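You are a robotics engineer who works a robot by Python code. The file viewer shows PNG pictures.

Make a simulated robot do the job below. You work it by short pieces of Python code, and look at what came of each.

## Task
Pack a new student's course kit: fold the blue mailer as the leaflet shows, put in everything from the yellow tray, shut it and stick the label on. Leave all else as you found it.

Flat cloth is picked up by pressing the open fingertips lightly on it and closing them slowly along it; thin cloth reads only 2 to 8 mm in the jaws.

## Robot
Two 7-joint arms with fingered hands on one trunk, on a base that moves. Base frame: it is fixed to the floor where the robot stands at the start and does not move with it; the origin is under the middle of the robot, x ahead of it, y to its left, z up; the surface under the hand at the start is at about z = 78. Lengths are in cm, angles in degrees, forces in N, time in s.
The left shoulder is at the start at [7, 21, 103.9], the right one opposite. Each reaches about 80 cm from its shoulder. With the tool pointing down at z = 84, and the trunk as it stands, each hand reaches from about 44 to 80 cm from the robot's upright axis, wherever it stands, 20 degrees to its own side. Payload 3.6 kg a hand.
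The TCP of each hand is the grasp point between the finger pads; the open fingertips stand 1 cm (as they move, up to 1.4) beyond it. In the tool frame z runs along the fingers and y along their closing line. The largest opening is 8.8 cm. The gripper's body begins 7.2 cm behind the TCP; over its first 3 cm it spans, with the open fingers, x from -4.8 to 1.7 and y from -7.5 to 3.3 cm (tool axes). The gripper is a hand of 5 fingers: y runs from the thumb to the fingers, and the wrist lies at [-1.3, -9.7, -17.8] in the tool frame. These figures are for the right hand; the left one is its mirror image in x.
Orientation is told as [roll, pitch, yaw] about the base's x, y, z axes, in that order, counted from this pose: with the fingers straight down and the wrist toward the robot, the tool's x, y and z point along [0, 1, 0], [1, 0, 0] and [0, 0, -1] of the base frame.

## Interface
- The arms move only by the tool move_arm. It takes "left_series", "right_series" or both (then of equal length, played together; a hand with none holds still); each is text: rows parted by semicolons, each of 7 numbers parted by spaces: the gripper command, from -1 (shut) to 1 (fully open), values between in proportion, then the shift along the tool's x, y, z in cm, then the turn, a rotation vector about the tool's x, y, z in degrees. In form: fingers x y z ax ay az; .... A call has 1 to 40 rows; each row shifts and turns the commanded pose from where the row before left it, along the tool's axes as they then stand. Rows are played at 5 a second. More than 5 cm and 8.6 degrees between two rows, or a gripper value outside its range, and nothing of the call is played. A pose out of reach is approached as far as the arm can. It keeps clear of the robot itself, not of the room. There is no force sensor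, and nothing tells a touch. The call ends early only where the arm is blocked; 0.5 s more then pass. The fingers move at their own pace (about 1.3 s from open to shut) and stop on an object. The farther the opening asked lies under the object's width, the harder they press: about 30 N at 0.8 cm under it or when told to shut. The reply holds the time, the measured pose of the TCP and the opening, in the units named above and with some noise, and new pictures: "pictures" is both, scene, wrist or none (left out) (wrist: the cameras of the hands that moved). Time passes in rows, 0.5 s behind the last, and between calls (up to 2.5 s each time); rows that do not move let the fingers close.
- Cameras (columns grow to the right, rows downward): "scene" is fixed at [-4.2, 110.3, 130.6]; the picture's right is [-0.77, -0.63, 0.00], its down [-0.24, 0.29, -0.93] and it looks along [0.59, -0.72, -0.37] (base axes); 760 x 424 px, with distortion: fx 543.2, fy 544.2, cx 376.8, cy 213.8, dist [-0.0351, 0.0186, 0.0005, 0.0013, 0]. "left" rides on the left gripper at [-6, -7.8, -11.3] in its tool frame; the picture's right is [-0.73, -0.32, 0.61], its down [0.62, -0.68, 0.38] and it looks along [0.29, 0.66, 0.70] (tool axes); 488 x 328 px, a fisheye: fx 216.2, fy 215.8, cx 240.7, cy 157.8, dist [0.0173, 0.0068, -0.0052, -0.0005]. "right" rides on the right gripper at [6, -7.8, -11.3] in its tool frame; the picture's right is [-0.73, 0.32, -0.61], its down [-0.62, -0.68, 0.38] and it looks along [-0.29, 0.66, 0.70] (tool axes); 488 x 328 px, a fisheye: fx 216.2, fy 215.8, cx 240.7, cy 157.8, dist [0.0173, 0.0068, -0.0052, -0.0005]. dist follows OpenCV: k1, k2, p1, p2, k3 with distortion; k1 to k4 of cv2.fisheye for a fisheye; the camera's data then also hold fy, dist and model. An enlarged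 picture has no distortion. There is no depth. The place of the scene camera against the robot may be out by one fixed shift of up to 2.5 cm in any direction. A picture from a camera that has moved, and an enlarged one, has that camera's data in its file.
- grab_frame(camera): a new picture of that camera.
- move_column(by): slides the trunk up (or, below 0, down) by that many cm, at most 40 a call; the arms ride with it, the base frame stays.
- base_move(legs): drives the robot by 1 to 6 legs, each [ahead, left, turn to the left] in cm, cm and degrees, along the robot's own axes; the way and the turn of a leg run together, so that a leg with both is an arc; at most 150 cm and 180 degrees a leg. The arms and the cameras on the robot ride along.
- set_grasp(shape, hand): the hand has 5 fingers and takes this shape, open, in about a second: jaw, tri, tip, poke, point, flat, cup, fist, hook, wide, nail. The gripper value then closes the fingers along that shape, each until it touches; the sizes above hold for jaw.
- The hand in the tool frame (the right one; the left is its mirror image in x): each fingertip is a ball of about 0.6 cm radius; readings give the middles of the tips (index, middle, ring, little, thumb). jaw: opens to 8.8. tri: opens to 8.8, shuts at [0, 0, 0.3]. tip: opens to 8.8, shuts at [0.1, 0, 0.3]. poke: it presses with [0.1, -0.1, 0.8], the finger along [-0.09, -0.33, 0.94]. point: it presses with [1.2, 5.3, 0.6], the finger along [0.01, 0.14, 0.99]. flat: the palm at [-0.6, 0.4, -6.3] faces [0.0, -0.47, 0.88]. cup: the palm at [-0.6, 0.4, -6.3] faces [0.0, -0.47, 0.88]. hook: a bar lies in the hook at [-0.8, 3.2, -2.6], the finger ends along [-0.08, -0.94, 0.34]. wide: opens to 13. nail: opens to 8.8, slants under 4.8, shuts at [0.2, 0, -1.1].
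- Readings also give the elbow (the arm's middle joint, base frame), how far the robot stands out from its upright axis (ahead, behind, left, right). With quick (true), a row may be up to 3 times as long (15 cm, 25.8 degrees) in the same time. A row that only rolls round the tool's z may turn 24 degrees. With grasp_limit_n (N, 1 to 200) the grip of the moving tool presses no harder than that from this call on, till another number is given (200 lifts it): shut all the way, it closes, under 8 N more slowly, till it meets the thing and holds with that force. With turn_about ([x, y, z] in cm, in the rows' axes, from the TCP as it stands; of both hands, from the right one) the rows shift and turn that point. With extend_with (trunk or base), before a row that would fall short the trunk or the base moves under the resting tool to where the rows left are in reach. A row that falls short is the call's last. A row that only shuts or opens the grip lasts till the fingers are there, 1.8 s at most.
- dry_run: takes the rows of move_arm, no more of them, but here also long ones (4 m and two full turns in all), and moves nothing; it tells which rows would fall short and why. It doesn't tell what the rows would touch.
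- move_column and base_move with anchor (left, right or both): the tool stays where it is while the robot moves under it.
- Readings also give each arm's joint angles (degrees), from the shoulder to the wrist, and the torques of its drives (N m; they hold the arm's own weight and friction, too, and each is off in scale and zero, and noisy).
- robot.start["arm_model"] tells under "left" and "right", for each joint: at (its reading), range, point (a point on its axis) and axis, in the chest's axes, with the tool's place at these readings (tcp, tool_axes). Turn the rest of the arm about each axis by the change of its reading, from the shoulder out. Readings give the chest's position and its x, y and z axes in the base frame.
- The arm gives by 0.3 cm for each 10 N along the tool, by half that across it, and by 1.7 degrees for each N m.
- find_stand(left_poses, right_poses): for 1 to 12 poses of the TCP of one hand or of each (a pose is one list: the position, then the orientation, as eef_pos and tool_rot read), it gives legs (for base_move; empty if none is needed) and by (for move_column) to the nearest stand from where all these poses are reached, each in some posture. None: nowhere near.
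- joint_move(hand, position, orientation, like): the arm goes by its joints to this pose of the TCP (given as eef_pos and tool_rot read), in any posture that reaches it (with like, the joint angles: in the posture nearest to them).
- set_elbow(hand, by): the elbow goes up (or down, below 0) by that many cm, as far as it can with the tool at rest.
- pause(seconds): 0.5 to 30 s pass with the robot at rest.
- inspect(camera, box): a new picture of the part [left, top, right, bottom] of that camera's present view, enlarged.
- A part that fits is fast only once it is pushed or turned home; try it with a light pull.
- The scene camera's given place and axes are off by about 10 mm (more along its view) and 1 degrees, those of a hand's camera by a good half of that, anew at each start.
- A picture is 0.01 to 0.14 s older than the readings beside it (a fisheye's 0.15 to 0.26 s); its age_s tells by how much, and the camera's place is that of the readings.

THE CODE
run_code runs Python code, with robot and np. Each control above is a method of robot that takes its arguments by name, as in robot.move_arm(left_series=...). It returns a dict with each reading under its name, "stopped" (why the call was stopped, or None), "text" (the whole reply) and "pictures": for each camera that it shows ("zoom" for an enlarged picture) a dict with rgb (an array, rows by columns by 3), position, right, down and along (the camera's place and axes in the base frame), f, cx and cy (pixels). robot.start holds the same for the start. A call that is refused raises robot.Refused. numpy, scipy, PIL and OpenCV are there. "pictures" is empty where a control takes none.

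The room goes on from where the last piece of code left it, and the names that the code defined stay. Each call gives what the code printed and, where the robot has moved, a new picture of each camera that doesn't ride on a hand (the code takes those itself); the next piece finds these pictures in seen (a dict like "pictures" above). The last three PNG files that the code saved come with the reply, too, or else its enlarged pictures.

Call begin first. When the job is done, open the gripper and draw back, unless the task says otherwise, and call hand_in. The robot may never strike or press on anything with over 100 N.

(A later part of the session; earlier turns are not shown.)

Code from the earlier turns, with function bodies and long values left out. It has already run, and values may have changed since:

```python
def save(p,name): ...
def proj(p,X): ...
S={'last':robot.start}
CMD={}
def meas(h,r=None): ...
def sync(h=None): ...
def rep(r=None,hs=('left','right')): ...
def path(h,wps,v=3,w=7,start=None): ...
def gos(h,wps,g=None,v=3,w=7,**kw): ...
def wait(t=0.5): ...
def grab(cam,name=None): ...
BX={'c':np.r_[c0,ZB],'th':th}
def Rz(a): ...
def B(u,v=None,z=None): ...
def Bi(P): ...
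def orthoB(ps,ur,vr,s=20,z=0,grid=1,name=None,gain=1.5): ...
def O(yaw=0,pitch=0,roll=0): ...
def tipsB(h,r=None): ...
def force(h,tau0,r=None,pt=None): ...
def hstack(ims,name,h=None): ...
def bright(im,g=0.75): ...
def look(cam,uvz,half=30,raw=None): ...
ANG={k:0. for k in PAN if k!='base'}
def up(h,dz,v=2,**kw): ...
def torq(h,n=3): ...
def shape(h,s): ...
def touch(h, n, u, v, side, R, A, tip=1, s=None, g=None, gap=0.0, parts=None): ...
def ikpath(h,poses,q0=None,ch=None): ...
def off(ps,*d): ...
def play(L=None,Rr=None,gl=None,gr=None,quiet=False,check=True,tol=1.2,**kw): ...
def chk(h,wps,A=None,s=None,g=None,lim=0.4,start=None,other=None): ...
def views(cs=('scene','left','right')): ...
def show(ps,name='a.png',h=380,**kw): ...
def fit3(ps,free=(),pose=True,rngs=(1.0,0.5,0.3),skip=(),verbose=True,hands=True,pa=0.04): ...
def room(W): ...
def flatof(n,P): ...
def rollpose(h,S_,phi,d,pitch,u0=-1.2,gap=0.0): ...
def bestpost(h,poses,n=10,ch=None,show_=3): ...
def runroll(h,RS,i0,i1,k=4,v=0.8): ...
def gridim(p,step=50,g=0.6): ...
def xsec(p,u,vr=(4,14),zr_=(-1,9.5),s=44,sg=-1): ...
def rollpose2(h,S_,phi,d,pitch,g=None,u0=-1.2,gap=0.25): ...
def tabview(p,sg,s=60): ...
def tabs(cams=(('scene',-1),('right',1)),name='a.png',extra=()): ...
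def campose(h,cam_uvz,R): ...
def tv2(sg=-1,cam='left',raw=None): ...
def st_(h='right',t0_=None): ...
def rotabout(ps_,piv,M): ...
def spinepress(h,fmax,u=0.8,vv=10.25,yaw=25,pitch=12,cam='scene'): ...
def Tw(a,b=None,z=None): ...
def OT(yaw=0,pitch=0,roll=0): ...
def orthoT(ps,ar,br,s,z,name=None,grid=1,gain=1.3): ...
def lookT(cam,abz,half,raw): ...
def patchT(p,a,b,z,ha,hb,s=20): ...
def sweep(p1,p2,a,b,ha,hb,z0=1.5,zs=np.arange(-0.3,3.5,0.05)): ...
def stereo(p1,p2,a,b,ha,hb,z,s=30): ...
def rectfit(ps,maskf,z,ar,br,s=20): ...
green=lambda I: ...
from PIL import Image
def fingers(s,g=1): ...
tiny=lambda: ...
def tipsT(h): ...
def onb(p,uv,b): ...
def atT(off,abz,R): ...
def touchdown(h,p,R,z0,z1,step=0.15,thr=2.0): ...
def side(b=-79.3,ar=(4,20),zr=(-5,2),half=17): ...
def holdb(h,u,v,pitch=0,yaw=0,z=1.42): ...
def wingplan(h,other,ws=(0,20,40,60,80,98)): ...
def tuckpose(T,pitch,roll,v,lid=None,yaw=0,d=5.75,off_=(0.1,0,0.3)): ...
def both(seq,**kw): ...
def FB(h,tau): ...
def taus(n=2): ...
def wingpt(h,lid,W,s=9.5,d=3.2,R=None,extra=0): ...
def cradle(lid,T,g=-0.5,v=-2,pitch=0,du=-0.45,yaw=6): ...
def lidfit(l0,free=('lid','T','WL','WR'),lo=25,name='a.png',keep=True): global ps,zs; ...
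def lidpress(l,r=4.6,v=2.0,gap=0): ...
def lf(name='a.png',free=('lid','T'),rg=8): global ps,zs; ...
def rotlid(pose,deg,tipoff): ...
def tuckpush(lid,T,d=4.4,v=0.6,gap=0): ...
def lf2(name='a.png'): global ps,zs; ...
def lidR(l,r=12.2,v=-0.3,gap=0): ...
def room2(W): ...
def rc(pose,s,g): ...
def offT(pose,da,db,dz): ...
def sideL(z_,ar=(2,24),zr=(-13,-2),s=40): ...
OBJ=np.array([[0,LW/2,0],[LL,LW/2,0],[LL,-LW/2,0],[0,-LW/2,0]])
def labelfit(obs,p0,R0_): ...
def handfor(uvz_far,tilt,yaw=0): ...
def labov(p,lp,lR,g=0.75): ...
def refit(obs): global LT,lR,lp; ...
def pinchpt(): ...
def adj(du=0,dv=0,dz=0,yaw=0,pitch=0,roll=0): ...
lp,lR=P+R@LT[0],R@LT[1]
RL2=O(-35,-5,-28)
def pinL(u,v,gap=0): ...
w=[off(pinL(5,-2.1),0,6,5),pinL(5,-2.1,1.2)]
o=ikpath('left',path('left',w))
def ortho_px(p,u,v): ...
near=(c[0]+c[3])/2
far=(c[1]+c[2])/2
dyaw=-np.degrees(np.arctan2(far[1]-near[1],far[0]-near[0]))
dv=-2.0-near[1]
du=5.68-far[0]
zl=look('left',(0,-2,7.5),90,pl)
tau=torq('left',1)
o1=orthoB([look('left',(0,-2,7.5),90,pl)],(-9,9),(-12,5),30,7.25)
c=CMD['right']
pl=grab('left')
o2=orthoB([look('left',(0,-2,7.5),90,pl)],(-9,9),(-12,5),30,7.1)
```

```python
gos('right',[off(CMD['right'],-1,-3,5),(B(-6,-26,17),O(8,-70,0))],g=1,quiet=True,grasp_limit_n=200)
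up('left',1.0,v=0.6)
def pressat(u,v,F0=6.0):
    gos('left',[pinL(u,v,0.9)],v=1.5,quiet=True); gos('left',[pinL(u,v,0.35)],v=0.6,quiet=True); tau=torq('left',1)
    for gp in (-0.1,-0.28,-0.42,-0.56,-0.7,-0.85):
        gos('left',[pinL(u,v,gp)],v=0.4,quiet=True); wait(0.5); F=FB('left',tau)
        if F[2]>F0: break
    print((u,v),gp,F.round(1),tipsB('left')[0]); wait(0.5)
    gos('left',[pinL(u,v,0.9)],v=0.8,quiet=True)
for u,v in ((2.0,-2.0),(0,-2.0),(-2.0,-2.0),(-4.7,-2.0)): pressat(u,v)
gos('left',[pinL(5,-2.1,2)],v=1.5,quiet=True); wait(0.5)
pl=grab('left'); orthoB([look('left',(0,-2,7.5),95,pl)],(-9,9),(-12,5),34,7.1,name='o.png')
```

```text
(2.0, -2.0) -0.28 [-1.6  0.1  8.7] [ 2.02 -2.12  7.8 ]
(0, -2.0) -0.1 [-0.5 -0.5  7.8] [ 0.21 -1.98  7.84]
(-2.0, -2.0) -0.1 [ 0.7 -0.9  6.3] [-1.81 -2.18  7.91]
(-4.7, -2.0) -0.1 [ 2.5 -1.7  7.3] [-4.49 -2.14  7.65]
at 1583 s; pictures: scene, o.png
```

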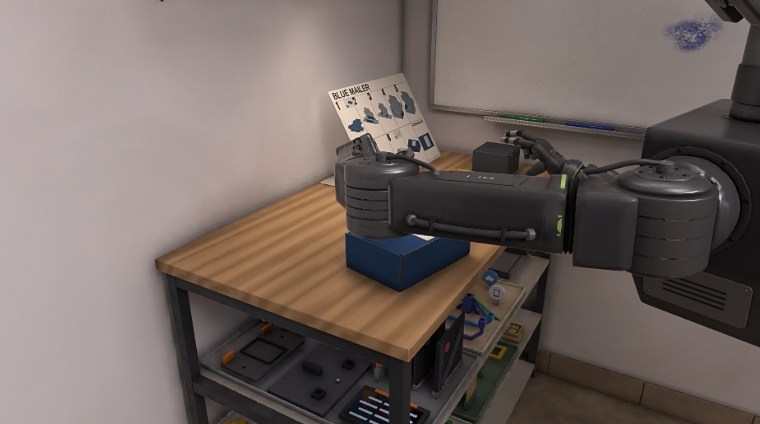

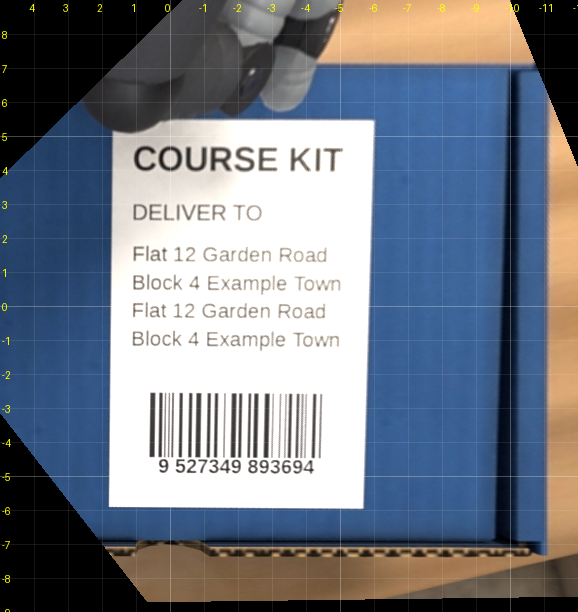

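```python
for u,v in ((4.6,0.7),(1.6,0.7),(-1.6,0.7),(-4.8,0.7),(-4.8,-4.7),(-1.6,-4.7),(1.6,-4.7),(4.6,-4.7),(4.3,-2.0)): pressat(u,v,7.0)
def lview():
    gos('left',[pinL(5,-2.1,2)],v=1.5,quiet=True); wait(0.5)
    pl=grab('left'); return orthoB([look('left',(0,-2,7.5),95,pl)],(-9,9),(-12,5),30,7.1)
o1=lview()
gos('left',[pinL(3.5,-2,0.6)],quiet=True); tau=torq('left',1)
gos('left',[pinL(3.5,-2,0.0)],v=0.3,quiet=True); wait(0.5); print(FB('left',tau).round(1),tipsB('left')[0])
gos('left',[pinL(3.5,-0.8,0.0)],v=0.2,quiet=True); wait(0.5); print(FB('left',tau).round(1),tipsB('left')[0])
up('left',1,v=0.5)
o2=lview(); hstack([o1,o2],'o.png')
```

```text
(4.6, 0.7) -0.28 [ 1.  -0.5  9.4] [4.66 0.6  7.92]
(1.6, 0.7) -0.1 [ 1.4 -1.4  7.8] [1.77 0.54 7.66]
(-1.6, 0.7) -0.1 [ 0.6 -1.7  9.4] [-1.63  0.72  7.8 ]
(-4.8, 0.7) -0.1 [2.2 0.4 8.1] [-4.61  0.6   7.81]
(-4.8, -4.7) -0.56 [ 1.1 -2.4  8.8] [-5.3  -4.37  7.63]
(-1.6, -4.7) -0.28 [-1.3 -0.7 12.7] [-1.43 -4.86  7.82]
(1.6, -4.7) -0.1 [-1.7  0.7  8.4] [ 1.53 -4.77  7.91]
(4.6, -4.7) -0.1 [-0.2 -2.5  8.1] [ 4.68 -4.89  7.97]
(4.3, -2.0) -0.28 [-2.4  0.1 11.7] [ 4.08 -1.94  7.83]
[0.9 0.7 9.4] [ 3.66 -2.16  7.93]
[-0.8 -1.5  5.7] [ 3.18 -0.89  7.92]
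at 1645 s; pictures: scene, o.png
```

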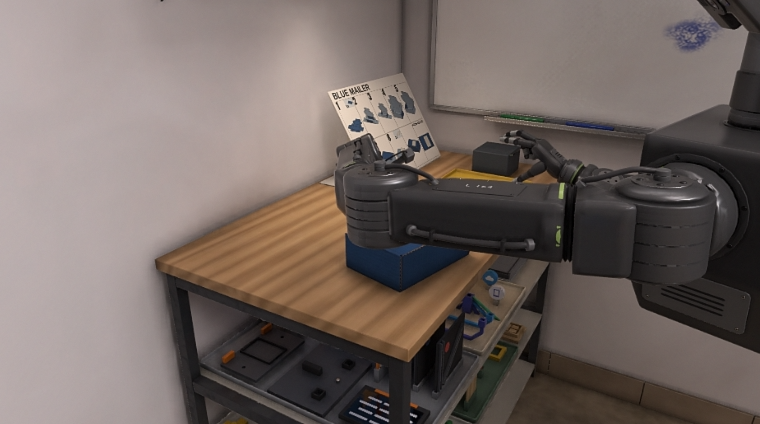

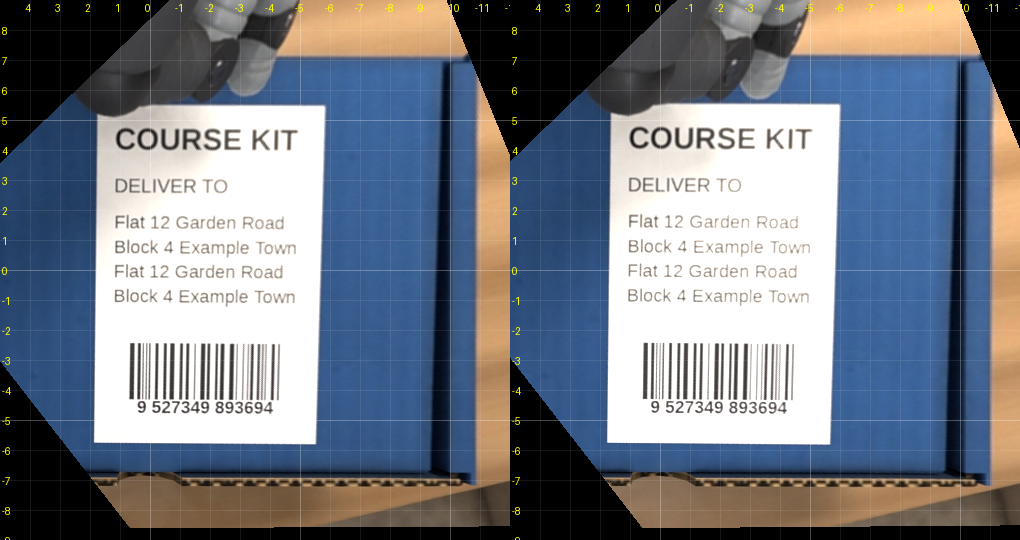

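```python
up('left',4); shape('left','jaw')
RJ=O(-12,-17,0)
def padL(u,v,gap=0): return touch('left','lid',14.45+7.15-u,v,-1,RJ,ANG,tip=1,s='jaw',g=1,gap=gap,parts=['idx3','mid3','ring3'])
w=[off(padL(-3.5,-2),0,0,6),padL(-3.5,-2,0.7)]
chk('left',w,lim=1); o=ikpath('left',path('left',w)); print(min(m for _,m,_ in o))
gos('left',w,quiet=True,v=2); wait(0.5)
def ov(): 
    p=grab('left'); return orthoB([look('left',(0,-4,7.1),85,p)],(-9,9),(-12,5),30,7.0)
o1=ov(); tau=torq('left',2)
def FB1(h,tau): 
    P,R=meas(h); return Rz(-BX['th'])@force(h,tau,pt=P+R@np.array(S['last'][h+'_fingertips'][1]))
for gp in (0.3,0.15,0,-0.15,-0.3):
    gos('left',[padL(-3.5,-2,gp)],v=0.3,quiet=True); wait(0.5); F=FB1('left',tau); print(gp,F.round(1),tipsB('left')[1])
    if F[2]>2.5: break
gos('left',[padL(-3.5,-1.2,gp)],v=0.12,quiet=True); wait(0.5); print(FB1('left',tau).round(1),tipsB('left')[1])
gos('left',[padL(-3.5,-1.2,0.7),padL(-3.5,-2,0.7)],v=0.4,quiet=True); wait(0.5)
o2=ov(); hstack([o1,o2],'o.png')
```

```text
chk left {'lid': (0.7, 'mid3', 1.0)} other (12.8, 'cam', 'cam') z (5.1, 'thb3')
8.266292616992999
0.3 [ 0.5 -0.1  1. ] [-3.66 -2.19  7.5 ]
0.15 [-0.8  0.1  3.2] [-3.67 -2.19  7.51]
[-0.8 -1.6  5.2] [-3.58 -1.47  7.33]
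at 1657 s; pictures: scene, o.png
```

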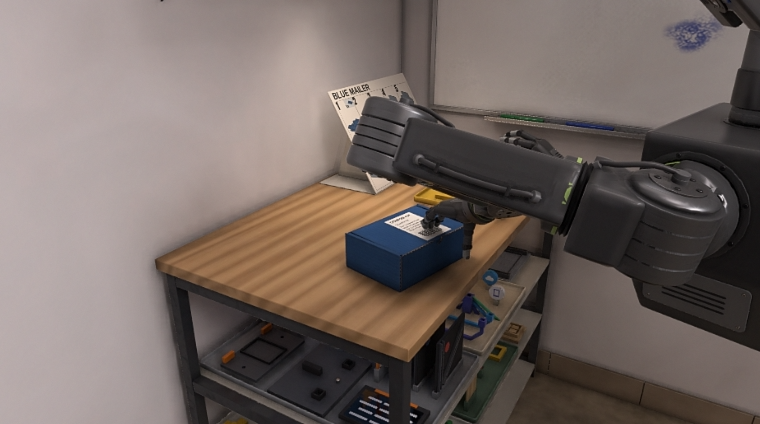

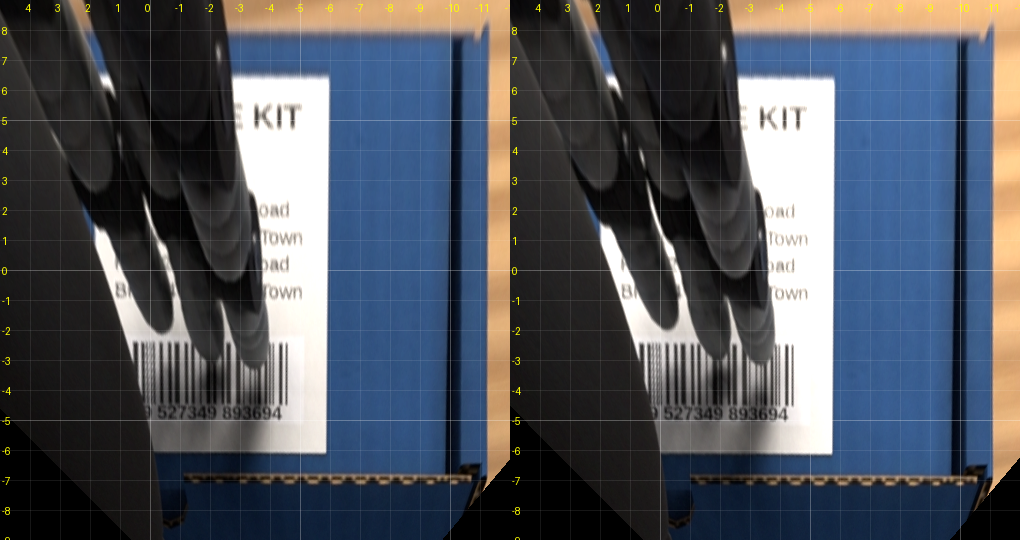

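```python
up('left',2.5)
RJ=O(-8,4,0)
w=[off(padL(5,0.5),0,0,2.5),padL(5,0.5,0.6)]
chk('left',w+[padL(-5,0.5,0.6),padL(-5,-4.8,0.6)],lim=0.55); o=ikpath('left',path('left',w+[padL(-5,0.5),padL(-5,-4.8)])); print(min(m for _,m,_ in o))
gos('left',w,quiet=True,v=2)
for k,v in enumerate((0.9,-0.6,-2.0,-3.4,-4.6)):
    gos('left',[padL(0,v,0.8),padL(0,v,0.4)],v=1.5,quiet=True); tau=torq('left',1)
    gos('left',[padL(0,v,-0.2)],v=0.3,quiet=True); wait(0.5); F=FB1('left',tau)
    gos('left',[padL(5.1,v,-0.2),padL(-5.1,v,-0.2),padL(0,v,-0.2)],v=0.5,quiet=True); wait(0.5); print(v,F.round(1),FB1('left',tau).round(1),tipsB('left')[1])
    gos('left',[padL(0,v,0.8)],v=0.6,quiet=True)
gos('left',[(B(3,13,17),O(-20,0,-20))],quiet=True); wait(0.5)
pl=grab('left'); zl=look('left',(0,0,6),85,pl); fit3([pl,zl],['lid'],rngs=(0.8,0.4),pa=0.1)
orthoB([zl],(-10,10),(-13,13),30,7.1,name='o.png')
```

```text
chk left {} other (10.8, 'cam', 'cam') z (7.6, 'mid3')
13.438492423001179
0.9 [-0.8 -0.7  7. ] [ 0.8 -0.6  7.9] [-0.22  0.71  7.67]
-0.6 [-2.3  0.7 10.9] [ 1.2 -1.7 14. ] [-0.49 -1.08  7.72]
-2.0 [-2.2  1.6  9.5] [ 3.4 -1.1 10.6] [ 0.24 -2.73  7.8 ]
-3.4 [0.1 0.9 9.7] [ 5.8 -3.  11. ] [ 0.04 -4.29  7.49]
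-4.6 [ 1.  -0.3  7.5] [ 0.6 -1.7  3.7] [-0.08 -5.49  7.02]
L [50.27 21.88 86.38] [  0.1   4.  -13.2] w 8.48 err [-0.08 -0.96 -0.93] [ 0.1 -0.  -0.1] q [ 106   12 -114   96   68  -63   88]
Traceback (most recent call last):
  File "code241", line 10, in <module>
    gos('left',[padL(0,v,0.8)],v=0.6,quiet=True)
    ~~~^^^^^^^^^^^^^^^^^^^^^^^^^^^^^^^^^^^^^^^^^
  File "code6", line 57, in gos
    return play(L=t,gl=g,**kw) if h=='left' else play(Rr=t,gr=g,**kw)
           ~~~~^^^^^^^^^^^^^^^
  File "code32", line 25, in play
    raise RuntimeError('stopped/short')
RuntimeError: stopped/short
at 1732 s; pictures: scene
```

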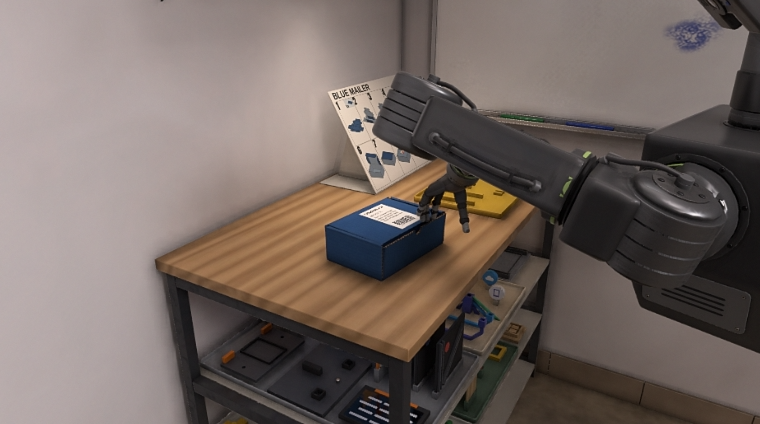

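```python
print(S['last']['text'][:900]); sync('left')
gos('left',[off(CMD['left'],-0.7,0,1.5),off(CMD['left'],-1,0,6)],v=0.8,tol=2.5); sync('left')
gos('left',[(B(4,14,19),O(-20,0,-20))],tol=2.5); wait(0.5)
pl=grab('left'); sc=grab('scene')
Image.fromarray(bright(pl['rgb'],0.8)).resize((976,656)).save('l.png')
orthoB([pl],(-10,18),(-16,16),24,7.2,name='o.png')
```

```text
time_s: 1731.7
left_eef_pos: [50.27, 21.88, 86.38]
left_tool_rot: [0.1, 4.0, -13.2]
left_gripper_width: 8.48
left_shape: jaw
left_fingertips: [[-0.66, 4.72, 0.18], [0.95, 5.13, 0.31], [2.28, 5.03, 0.07], [3.6, 4.66, -1.57], [-0.06, -5.0, 0.1]]
left_joint angles: [106.1, 12.4, -114.0, 96.5, 68.4, -62.8, 87.8]
left_joint torques: [12.9, 0.88, 5.36, -1.87, -0.15, 0.12, -0.08]
left_elbow: [37.35, 52.51, 114.5]
right_eef_pos: [47.54, 1.58, 95.09]
right_tool_rot: [-0.5, -70.0, 3.2]
right_gripper_width: 8.82
right_shape: tri
right_fingertips: [[0.7, 4.97, 0.19], [-0.68, 5.02, 0.28], [-2.16, -0.62, -4.73], [-3.02, -0.68, -5.19], [0.0, -4.98, 0.09]]
right_joint angles: [5.3, 59.3, -23.9, 126.9, 122.4, 34.0, -73.9]
right_joint torques: [5.68, 7.41, 5.72, 3.26, -0.43, 0.17, 0.07]
right_elbow: [2.34, -15.64, 91.2]
left joints allow a turn about the tool's z of: [120.0, -70.0]
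trunk travel left (down
L [49.09 22.16 92.16] [  0.1   4.  -13.1] w 8.72 err [-0.18  0.19 -0.22] [ 0.  -0.   0.1] q [ 112   14 -110   99   75  -67   85]
L [61.14 40.67 97.3 ] [-20.1   0.  -25. ] w 8.72 err [-0.03 -0.08  0.  ] [-0.1  0.   0.1] q [103  47 -99  84 104 -50  24]
at 1737 s; pictures: scene, l.png, o.png
```

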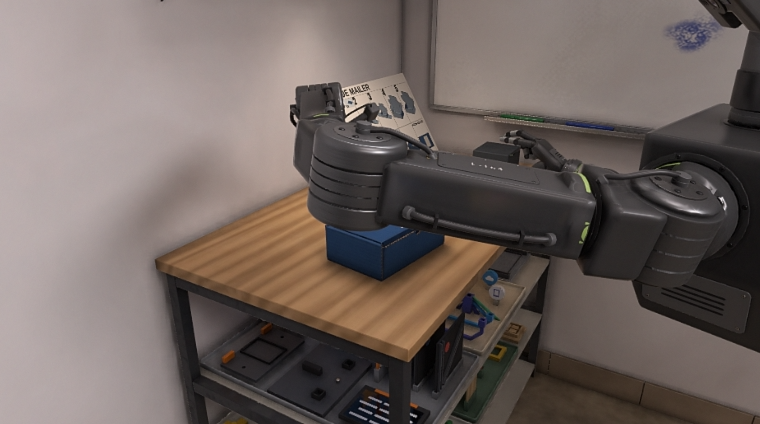

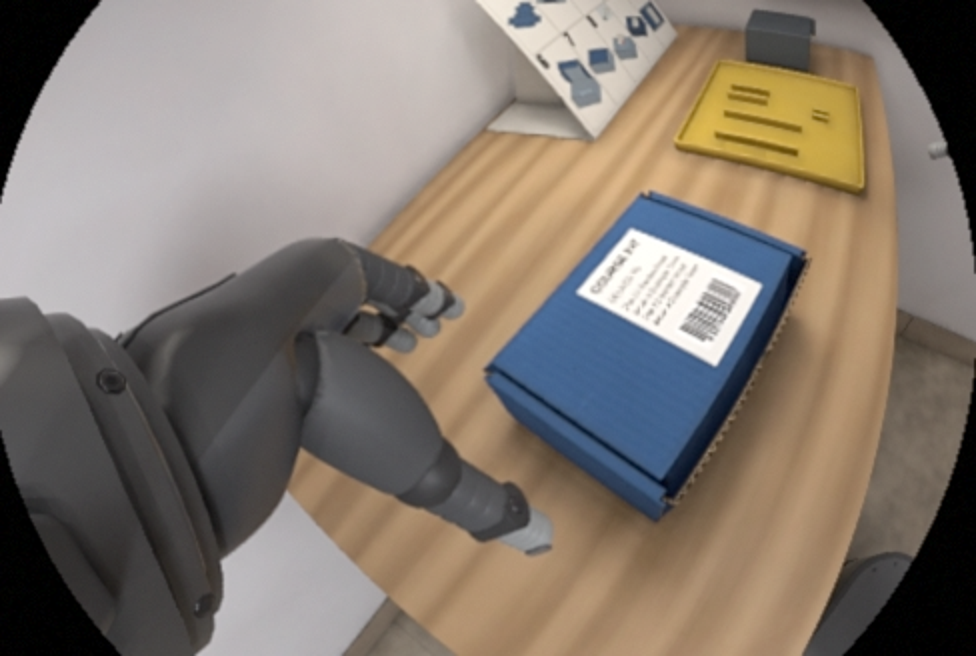

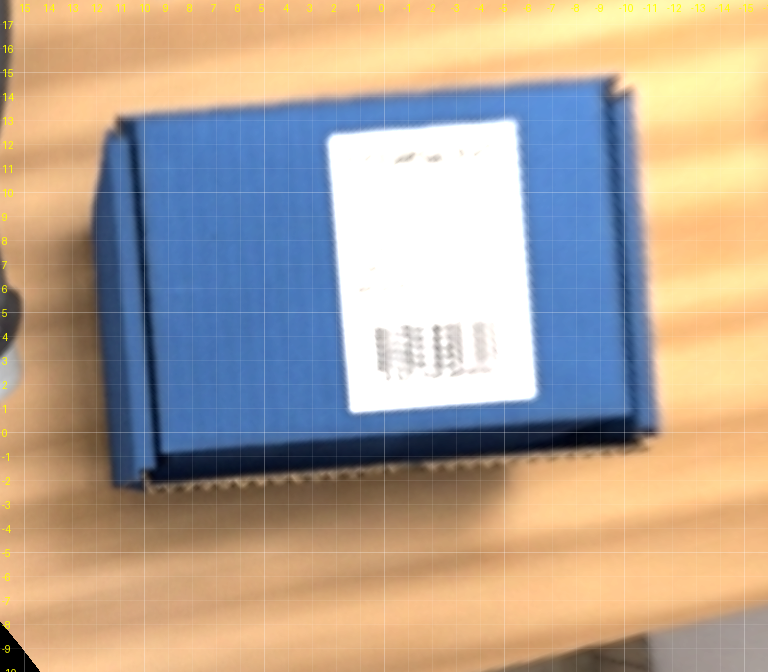

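```python
BX['c']=B(6.2,0.3,0); BX['th']+=4.2; ANG['K']=86; ANG['F']=85; ANG['lid']=96; ANG['T']=86
zl=look('left',(0,0,6),88,pl); zs=look('scene',(0,0,5),36,sc)
fit3([pl,zl,zs],['K','F','lid'],rngs=(1,0.6,0.3),pa=0.06)
show([zl,zs],'a.png',h=480)
gos('left',[(B(-1,22,11),O(-10,-15,-45))],quiet=True); wait(0.5)
p2=grab('left'); z2=look('left',(0,10,4),80,p2); Image.fromarray(bright(z2['rgb'],0.65)).resize((900,900),Image.BICUBIC).save('z.png')
fit3([pl,zl,zs,p2,z2],['K','F','lid'],rngs=(0.6,0.3),pa=0.06); show([p2,z2],'b.png',h=480)
```

```text
fit3 571 0.091 [62.11 26.61] -0.57 K=85.1(90) F=89.4(24) lid=89.6(128)
fit3 1071 0.087 [62.08 26.56] -0.16 K=86.0(166) F=89.4(0) lid=90.8(241)
at 1740 s; pictures: scene, a.png, z.png, b.png
```

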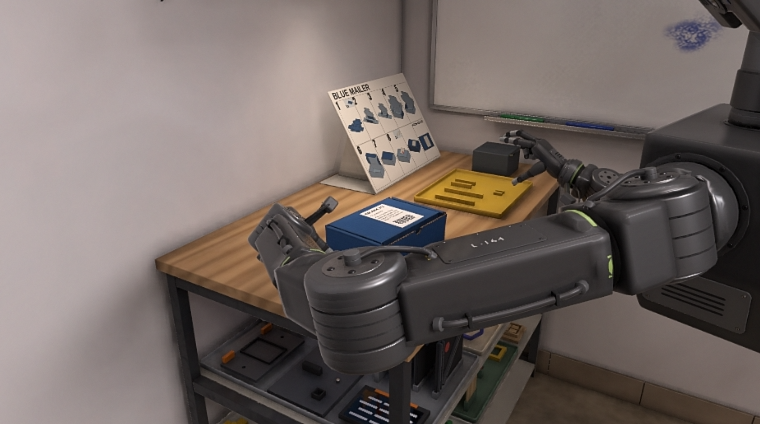

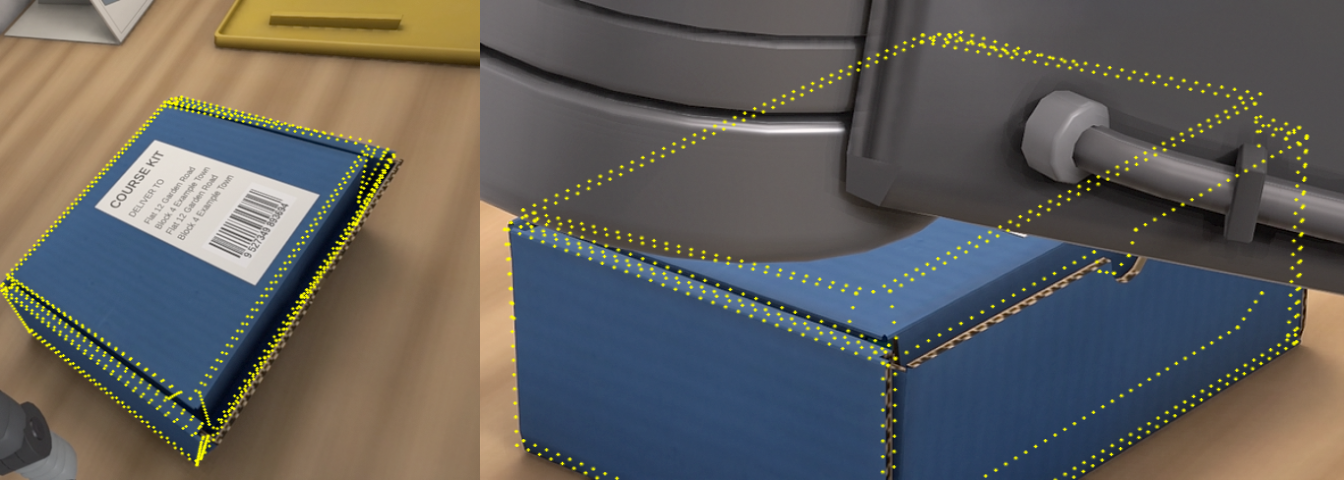

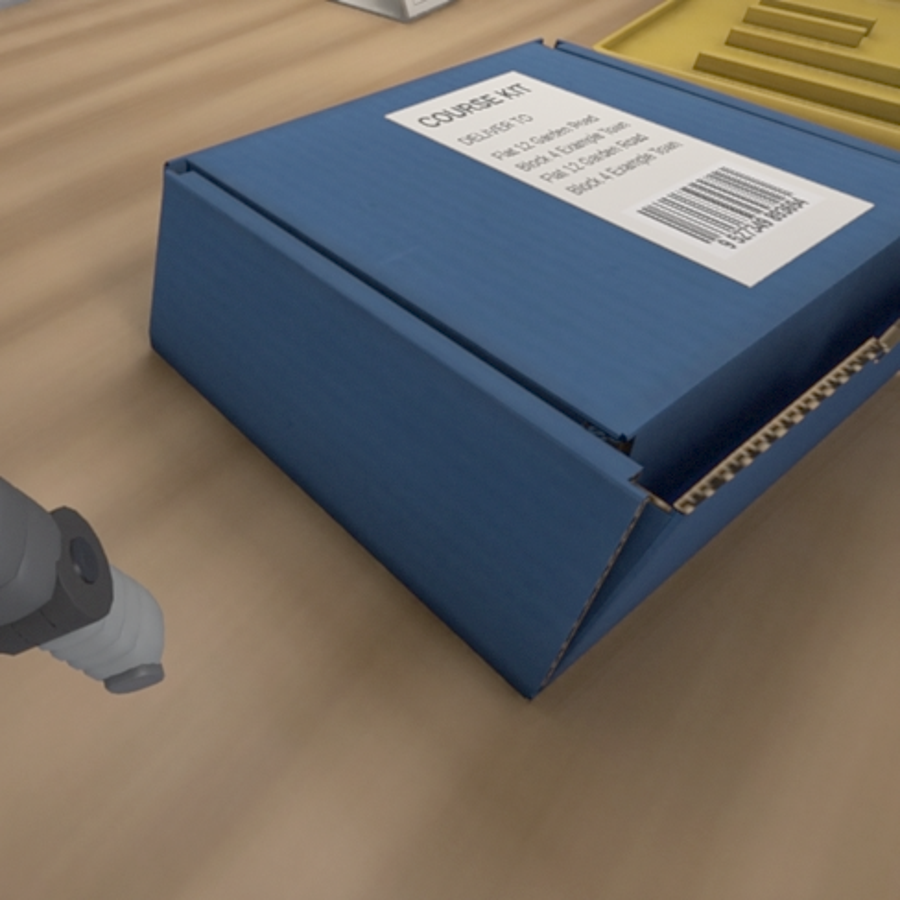

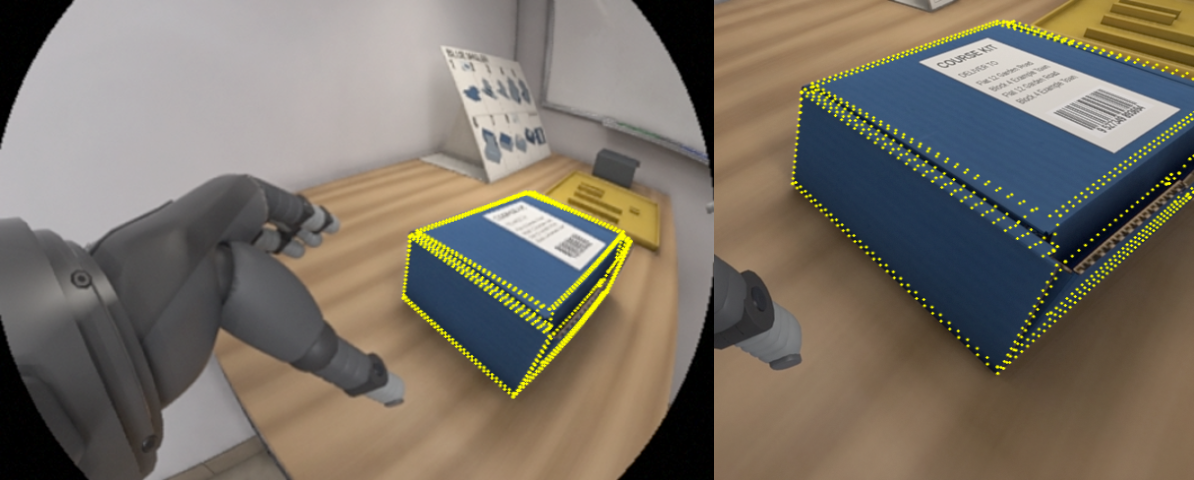

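```python
import inspect as _insp
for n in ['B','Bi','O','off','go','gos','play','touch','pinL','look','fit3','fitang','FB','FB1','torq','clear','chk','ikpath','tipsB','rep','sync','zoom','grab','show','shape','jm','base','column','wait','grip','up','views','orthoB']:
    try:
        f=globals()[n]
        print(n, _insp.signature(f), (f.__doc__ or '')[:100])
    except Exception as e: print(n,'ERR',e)
print(BX, ANG)
rep()
```

```text
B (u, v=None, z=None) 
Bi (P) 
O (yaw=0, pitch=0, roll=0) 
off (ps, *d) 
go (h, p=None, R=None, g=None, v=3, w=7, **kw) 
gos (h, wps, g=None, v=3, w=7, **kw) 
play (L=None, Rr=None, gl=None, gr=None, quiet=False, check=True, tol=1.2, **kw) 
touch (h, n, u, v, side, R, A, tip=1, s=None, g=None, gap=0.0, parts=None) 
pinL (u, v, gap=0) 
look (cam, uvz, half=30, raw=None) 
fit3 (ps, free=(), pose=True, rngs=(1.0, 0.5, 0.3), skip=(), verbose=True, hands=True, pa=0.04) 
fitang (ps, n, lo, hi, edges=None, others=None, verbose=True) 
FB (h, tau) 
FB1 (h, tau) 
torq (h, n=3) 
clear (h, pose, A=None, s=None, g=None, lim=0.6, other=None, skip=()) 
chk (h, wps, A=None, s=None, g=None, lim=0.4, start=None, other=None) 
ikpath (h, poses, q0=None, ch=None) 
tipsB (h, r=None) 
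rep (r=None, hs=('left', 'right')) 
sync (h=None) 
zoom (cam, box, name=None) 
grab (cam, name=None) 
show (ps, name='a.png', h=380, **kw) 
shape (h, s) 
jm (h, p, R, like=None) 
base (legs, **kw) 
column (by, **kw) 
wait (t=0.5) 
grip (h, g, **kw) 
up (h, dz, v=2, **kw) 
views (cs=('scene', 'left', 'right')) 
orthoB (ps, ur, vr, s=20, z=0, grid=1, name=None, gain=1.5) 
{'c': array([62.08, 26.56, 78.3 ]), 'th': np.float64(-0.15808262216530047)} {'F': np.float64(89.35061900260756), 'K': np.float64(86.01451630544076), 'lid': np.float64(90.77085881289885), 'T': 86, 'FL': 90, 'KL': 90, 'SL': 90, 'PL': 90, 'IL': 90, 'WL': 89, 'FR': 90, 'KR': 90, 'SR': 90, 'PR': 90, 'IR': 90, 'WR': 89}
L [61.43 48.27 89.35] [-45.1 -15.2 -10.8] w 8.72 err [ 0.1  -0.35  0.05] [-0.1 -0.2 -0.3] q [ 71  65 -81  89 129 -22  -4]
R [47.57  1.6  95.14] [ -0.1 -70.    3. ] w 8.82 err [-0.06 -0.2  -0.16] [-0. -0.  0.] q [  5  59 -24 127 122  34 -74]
at 1740 s; pictures: none, as the robot has not moved
```

```python
ps=views()
print(type(ps))
pz=look('scene',(0,0,5),half=60)
print(type(pz))
import inspect as _i
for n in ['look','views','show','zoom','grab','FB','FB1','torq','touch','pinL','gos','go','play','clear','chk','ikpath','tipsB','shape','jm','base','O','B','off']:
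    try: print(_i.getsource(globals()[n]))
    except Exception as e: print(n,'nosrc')
```

```text
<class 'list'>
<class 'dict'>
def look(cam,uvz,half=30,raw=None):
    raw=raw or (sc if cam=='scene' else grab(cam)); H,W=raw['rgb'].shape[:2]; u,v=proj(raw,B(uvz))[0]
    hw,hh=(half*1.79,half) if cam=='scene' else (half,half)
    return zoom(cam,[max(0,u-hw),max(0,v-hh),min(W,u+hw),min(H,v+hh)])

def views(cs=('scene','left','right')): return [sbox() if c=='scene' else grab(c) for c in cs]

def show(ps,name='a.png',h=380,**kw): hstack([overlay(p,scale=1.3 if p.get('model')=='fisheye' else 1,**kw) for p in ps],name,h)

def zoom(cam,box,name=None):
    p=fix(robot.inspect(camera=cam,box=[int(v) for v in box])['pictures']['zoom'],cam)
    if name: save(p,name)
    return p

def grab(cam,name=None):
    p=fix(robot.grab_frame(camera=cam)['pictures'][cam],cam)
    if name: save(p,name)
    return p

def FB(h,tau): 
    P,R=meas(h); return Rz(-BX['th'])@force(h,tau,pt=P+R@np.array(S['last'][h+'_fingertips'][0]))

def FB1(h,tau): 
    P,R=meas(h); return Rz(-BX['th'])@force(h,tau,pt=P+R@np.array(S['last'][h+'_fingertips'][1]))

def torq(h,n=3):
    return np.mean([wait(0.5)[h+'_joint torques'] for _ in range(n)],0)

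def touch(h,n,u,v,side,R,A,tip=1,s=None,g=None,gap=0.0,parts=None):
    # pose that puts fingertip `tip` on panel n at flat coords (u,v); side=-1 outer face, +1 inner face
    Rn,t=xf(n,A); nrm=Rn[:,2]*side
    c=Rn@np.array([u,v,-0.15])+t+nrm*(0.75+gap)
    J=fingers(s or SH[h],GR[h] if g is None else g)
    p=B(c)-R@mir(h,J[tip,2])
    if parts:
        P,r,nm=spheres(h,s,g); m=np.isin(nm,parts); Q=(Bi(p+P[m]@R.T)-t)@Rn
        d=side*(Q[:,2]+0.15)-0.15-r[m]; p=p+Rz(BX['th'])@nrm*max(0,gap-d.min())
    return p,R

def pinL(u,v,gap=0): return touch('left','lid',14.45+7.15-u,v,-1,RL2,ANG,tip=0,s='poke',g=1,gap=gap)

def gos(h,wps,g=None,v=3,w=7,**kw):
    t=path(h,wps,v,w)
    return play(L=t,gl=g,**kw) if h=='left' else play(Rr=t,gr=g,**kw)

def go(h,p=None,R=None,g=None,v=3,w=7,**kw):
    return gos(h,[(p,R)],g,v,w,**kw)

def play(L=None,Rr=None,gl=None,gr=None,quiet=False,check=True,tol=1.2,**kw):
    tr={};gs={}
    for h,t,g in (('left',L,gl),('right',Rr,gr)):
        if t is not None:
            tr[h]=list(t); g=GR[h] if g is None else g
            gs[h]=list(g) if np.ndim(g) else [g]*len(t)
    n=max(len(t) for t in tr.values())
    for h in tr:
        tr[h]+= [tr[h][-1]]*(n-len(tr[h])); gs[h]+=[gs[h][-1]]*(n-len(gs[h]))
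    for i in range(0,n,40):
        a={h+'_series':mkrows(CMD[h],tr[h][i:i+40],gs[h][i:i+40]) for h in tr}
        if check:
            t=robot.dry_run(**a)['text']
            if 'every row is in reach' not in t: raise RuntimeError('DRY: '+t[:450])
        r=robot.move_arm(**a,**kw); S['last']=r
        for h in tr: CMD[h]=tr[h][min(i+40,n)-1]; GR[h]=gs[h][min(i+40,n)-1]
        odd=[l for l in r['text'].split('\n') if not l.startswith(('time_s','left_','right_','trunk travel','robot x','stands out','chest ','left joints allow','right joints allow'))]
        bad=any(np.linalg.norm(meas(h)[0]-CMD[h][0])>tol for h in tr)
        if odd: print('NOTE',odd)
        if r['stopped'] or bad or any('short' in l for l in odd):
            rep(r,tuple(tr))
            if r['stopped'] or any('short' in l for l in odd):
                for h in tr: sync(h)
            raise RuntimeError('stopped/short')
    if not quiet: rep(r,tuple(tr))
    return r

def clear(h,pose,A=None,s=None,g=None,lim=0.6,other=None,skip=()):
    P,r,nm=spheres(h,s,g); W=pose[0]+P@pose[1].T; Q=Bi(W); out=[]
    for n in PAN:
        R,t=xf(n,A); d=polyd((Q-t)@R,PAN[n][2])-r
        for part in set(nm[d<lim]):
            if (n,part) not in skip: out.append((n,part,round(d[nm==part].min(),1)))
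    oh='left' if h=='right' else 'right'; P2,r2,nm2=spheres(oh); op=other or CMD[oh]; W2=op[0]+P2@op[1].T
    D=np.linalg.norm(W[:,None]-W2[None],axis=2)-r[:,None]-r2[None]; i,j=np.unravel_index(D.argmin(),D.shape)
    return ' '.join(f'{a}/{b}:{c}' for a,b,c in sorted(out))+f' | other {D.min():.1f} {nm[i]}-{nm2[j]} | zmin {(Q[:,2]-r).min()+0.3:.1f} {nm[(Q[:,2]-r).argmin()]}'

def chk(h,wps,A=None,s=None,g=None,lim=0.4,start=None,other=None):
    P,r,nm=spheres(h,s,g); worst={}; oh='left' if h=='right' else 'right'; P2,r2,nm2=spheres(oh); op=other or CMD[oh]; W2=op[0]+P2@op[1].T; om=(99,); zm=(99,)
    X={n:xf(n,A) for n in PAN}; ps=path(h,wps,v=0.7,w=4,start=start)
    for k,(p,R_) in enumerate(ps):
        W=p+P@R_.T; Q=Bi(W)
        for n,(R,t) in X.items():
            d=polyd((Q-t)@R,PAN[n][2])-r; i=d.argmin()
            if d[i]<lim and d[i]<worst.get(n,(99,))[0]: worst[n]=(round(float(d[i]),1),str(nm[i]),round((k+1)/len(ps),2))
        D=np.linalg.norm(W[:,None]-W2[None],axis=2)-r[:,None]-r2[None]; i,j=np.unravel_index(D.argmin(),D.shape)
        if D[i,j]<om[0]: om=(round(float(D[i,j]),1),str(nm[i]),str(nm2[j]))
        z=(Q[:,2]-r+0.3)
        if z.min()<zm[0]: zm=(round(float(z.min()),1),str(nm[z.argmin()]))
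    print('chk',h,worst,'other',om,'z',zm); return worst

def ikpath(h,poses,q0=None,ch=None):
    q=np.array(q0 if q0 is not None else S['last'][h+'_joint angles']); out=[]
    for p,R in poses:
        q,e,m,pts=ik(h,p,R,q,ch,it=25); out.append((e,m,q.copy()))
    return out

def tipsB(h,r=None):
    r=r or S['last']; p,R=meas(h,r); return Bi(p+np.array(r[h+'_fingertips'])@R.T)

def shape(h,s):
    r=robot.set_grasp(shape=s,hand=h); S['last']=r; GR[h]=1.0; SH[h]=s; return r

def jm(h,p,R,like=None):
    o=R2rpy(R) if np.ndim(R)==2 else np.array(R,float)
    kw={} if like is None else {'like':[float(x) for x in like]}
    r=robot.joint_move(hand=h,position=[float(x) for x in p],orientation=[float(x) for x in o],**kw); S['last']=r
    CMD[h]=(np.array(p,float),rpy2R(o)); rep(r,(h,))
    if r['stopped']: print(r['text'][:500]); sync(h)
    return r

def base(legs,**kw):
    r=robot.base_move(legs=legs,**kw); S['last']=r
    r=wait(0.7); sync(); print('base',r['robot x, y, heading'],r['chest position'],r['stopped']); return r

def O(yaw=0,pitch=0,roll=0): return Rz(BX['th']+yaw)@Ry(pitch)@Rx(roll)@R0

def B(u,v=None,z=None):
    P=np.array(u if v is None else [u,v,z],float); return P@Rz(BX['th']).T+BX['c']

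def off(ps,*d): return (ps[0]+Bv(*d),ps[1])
at 1740 s; pictures: 2965_zoom.png, 2968_zoom.png
```

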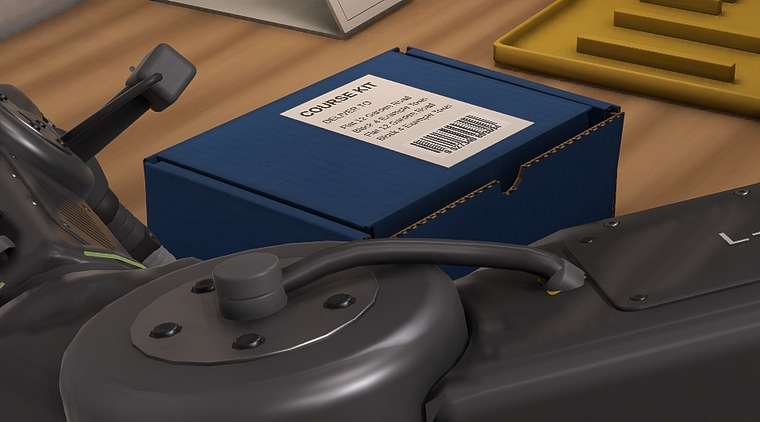

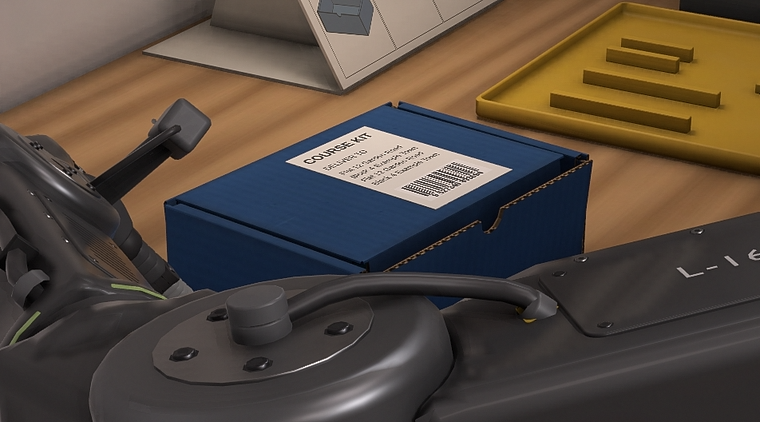

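```python
pl=grab('left'); pr=grab('right'); psc=grab('scene')
hstack([bright(pl['rgb']) if False else pl['rgb'],pr['rgb']],'a.png',450)
save(psc,'b.png')
zr=look('right',(-3,0,4),half=110); zl=look('left',(-3,0,5),half=110)
hstack([zl['rgb'],zr['rgb']],'c.png',600)
```

```text
at 1740 s; pictures: a.png, b.png, c.png
```

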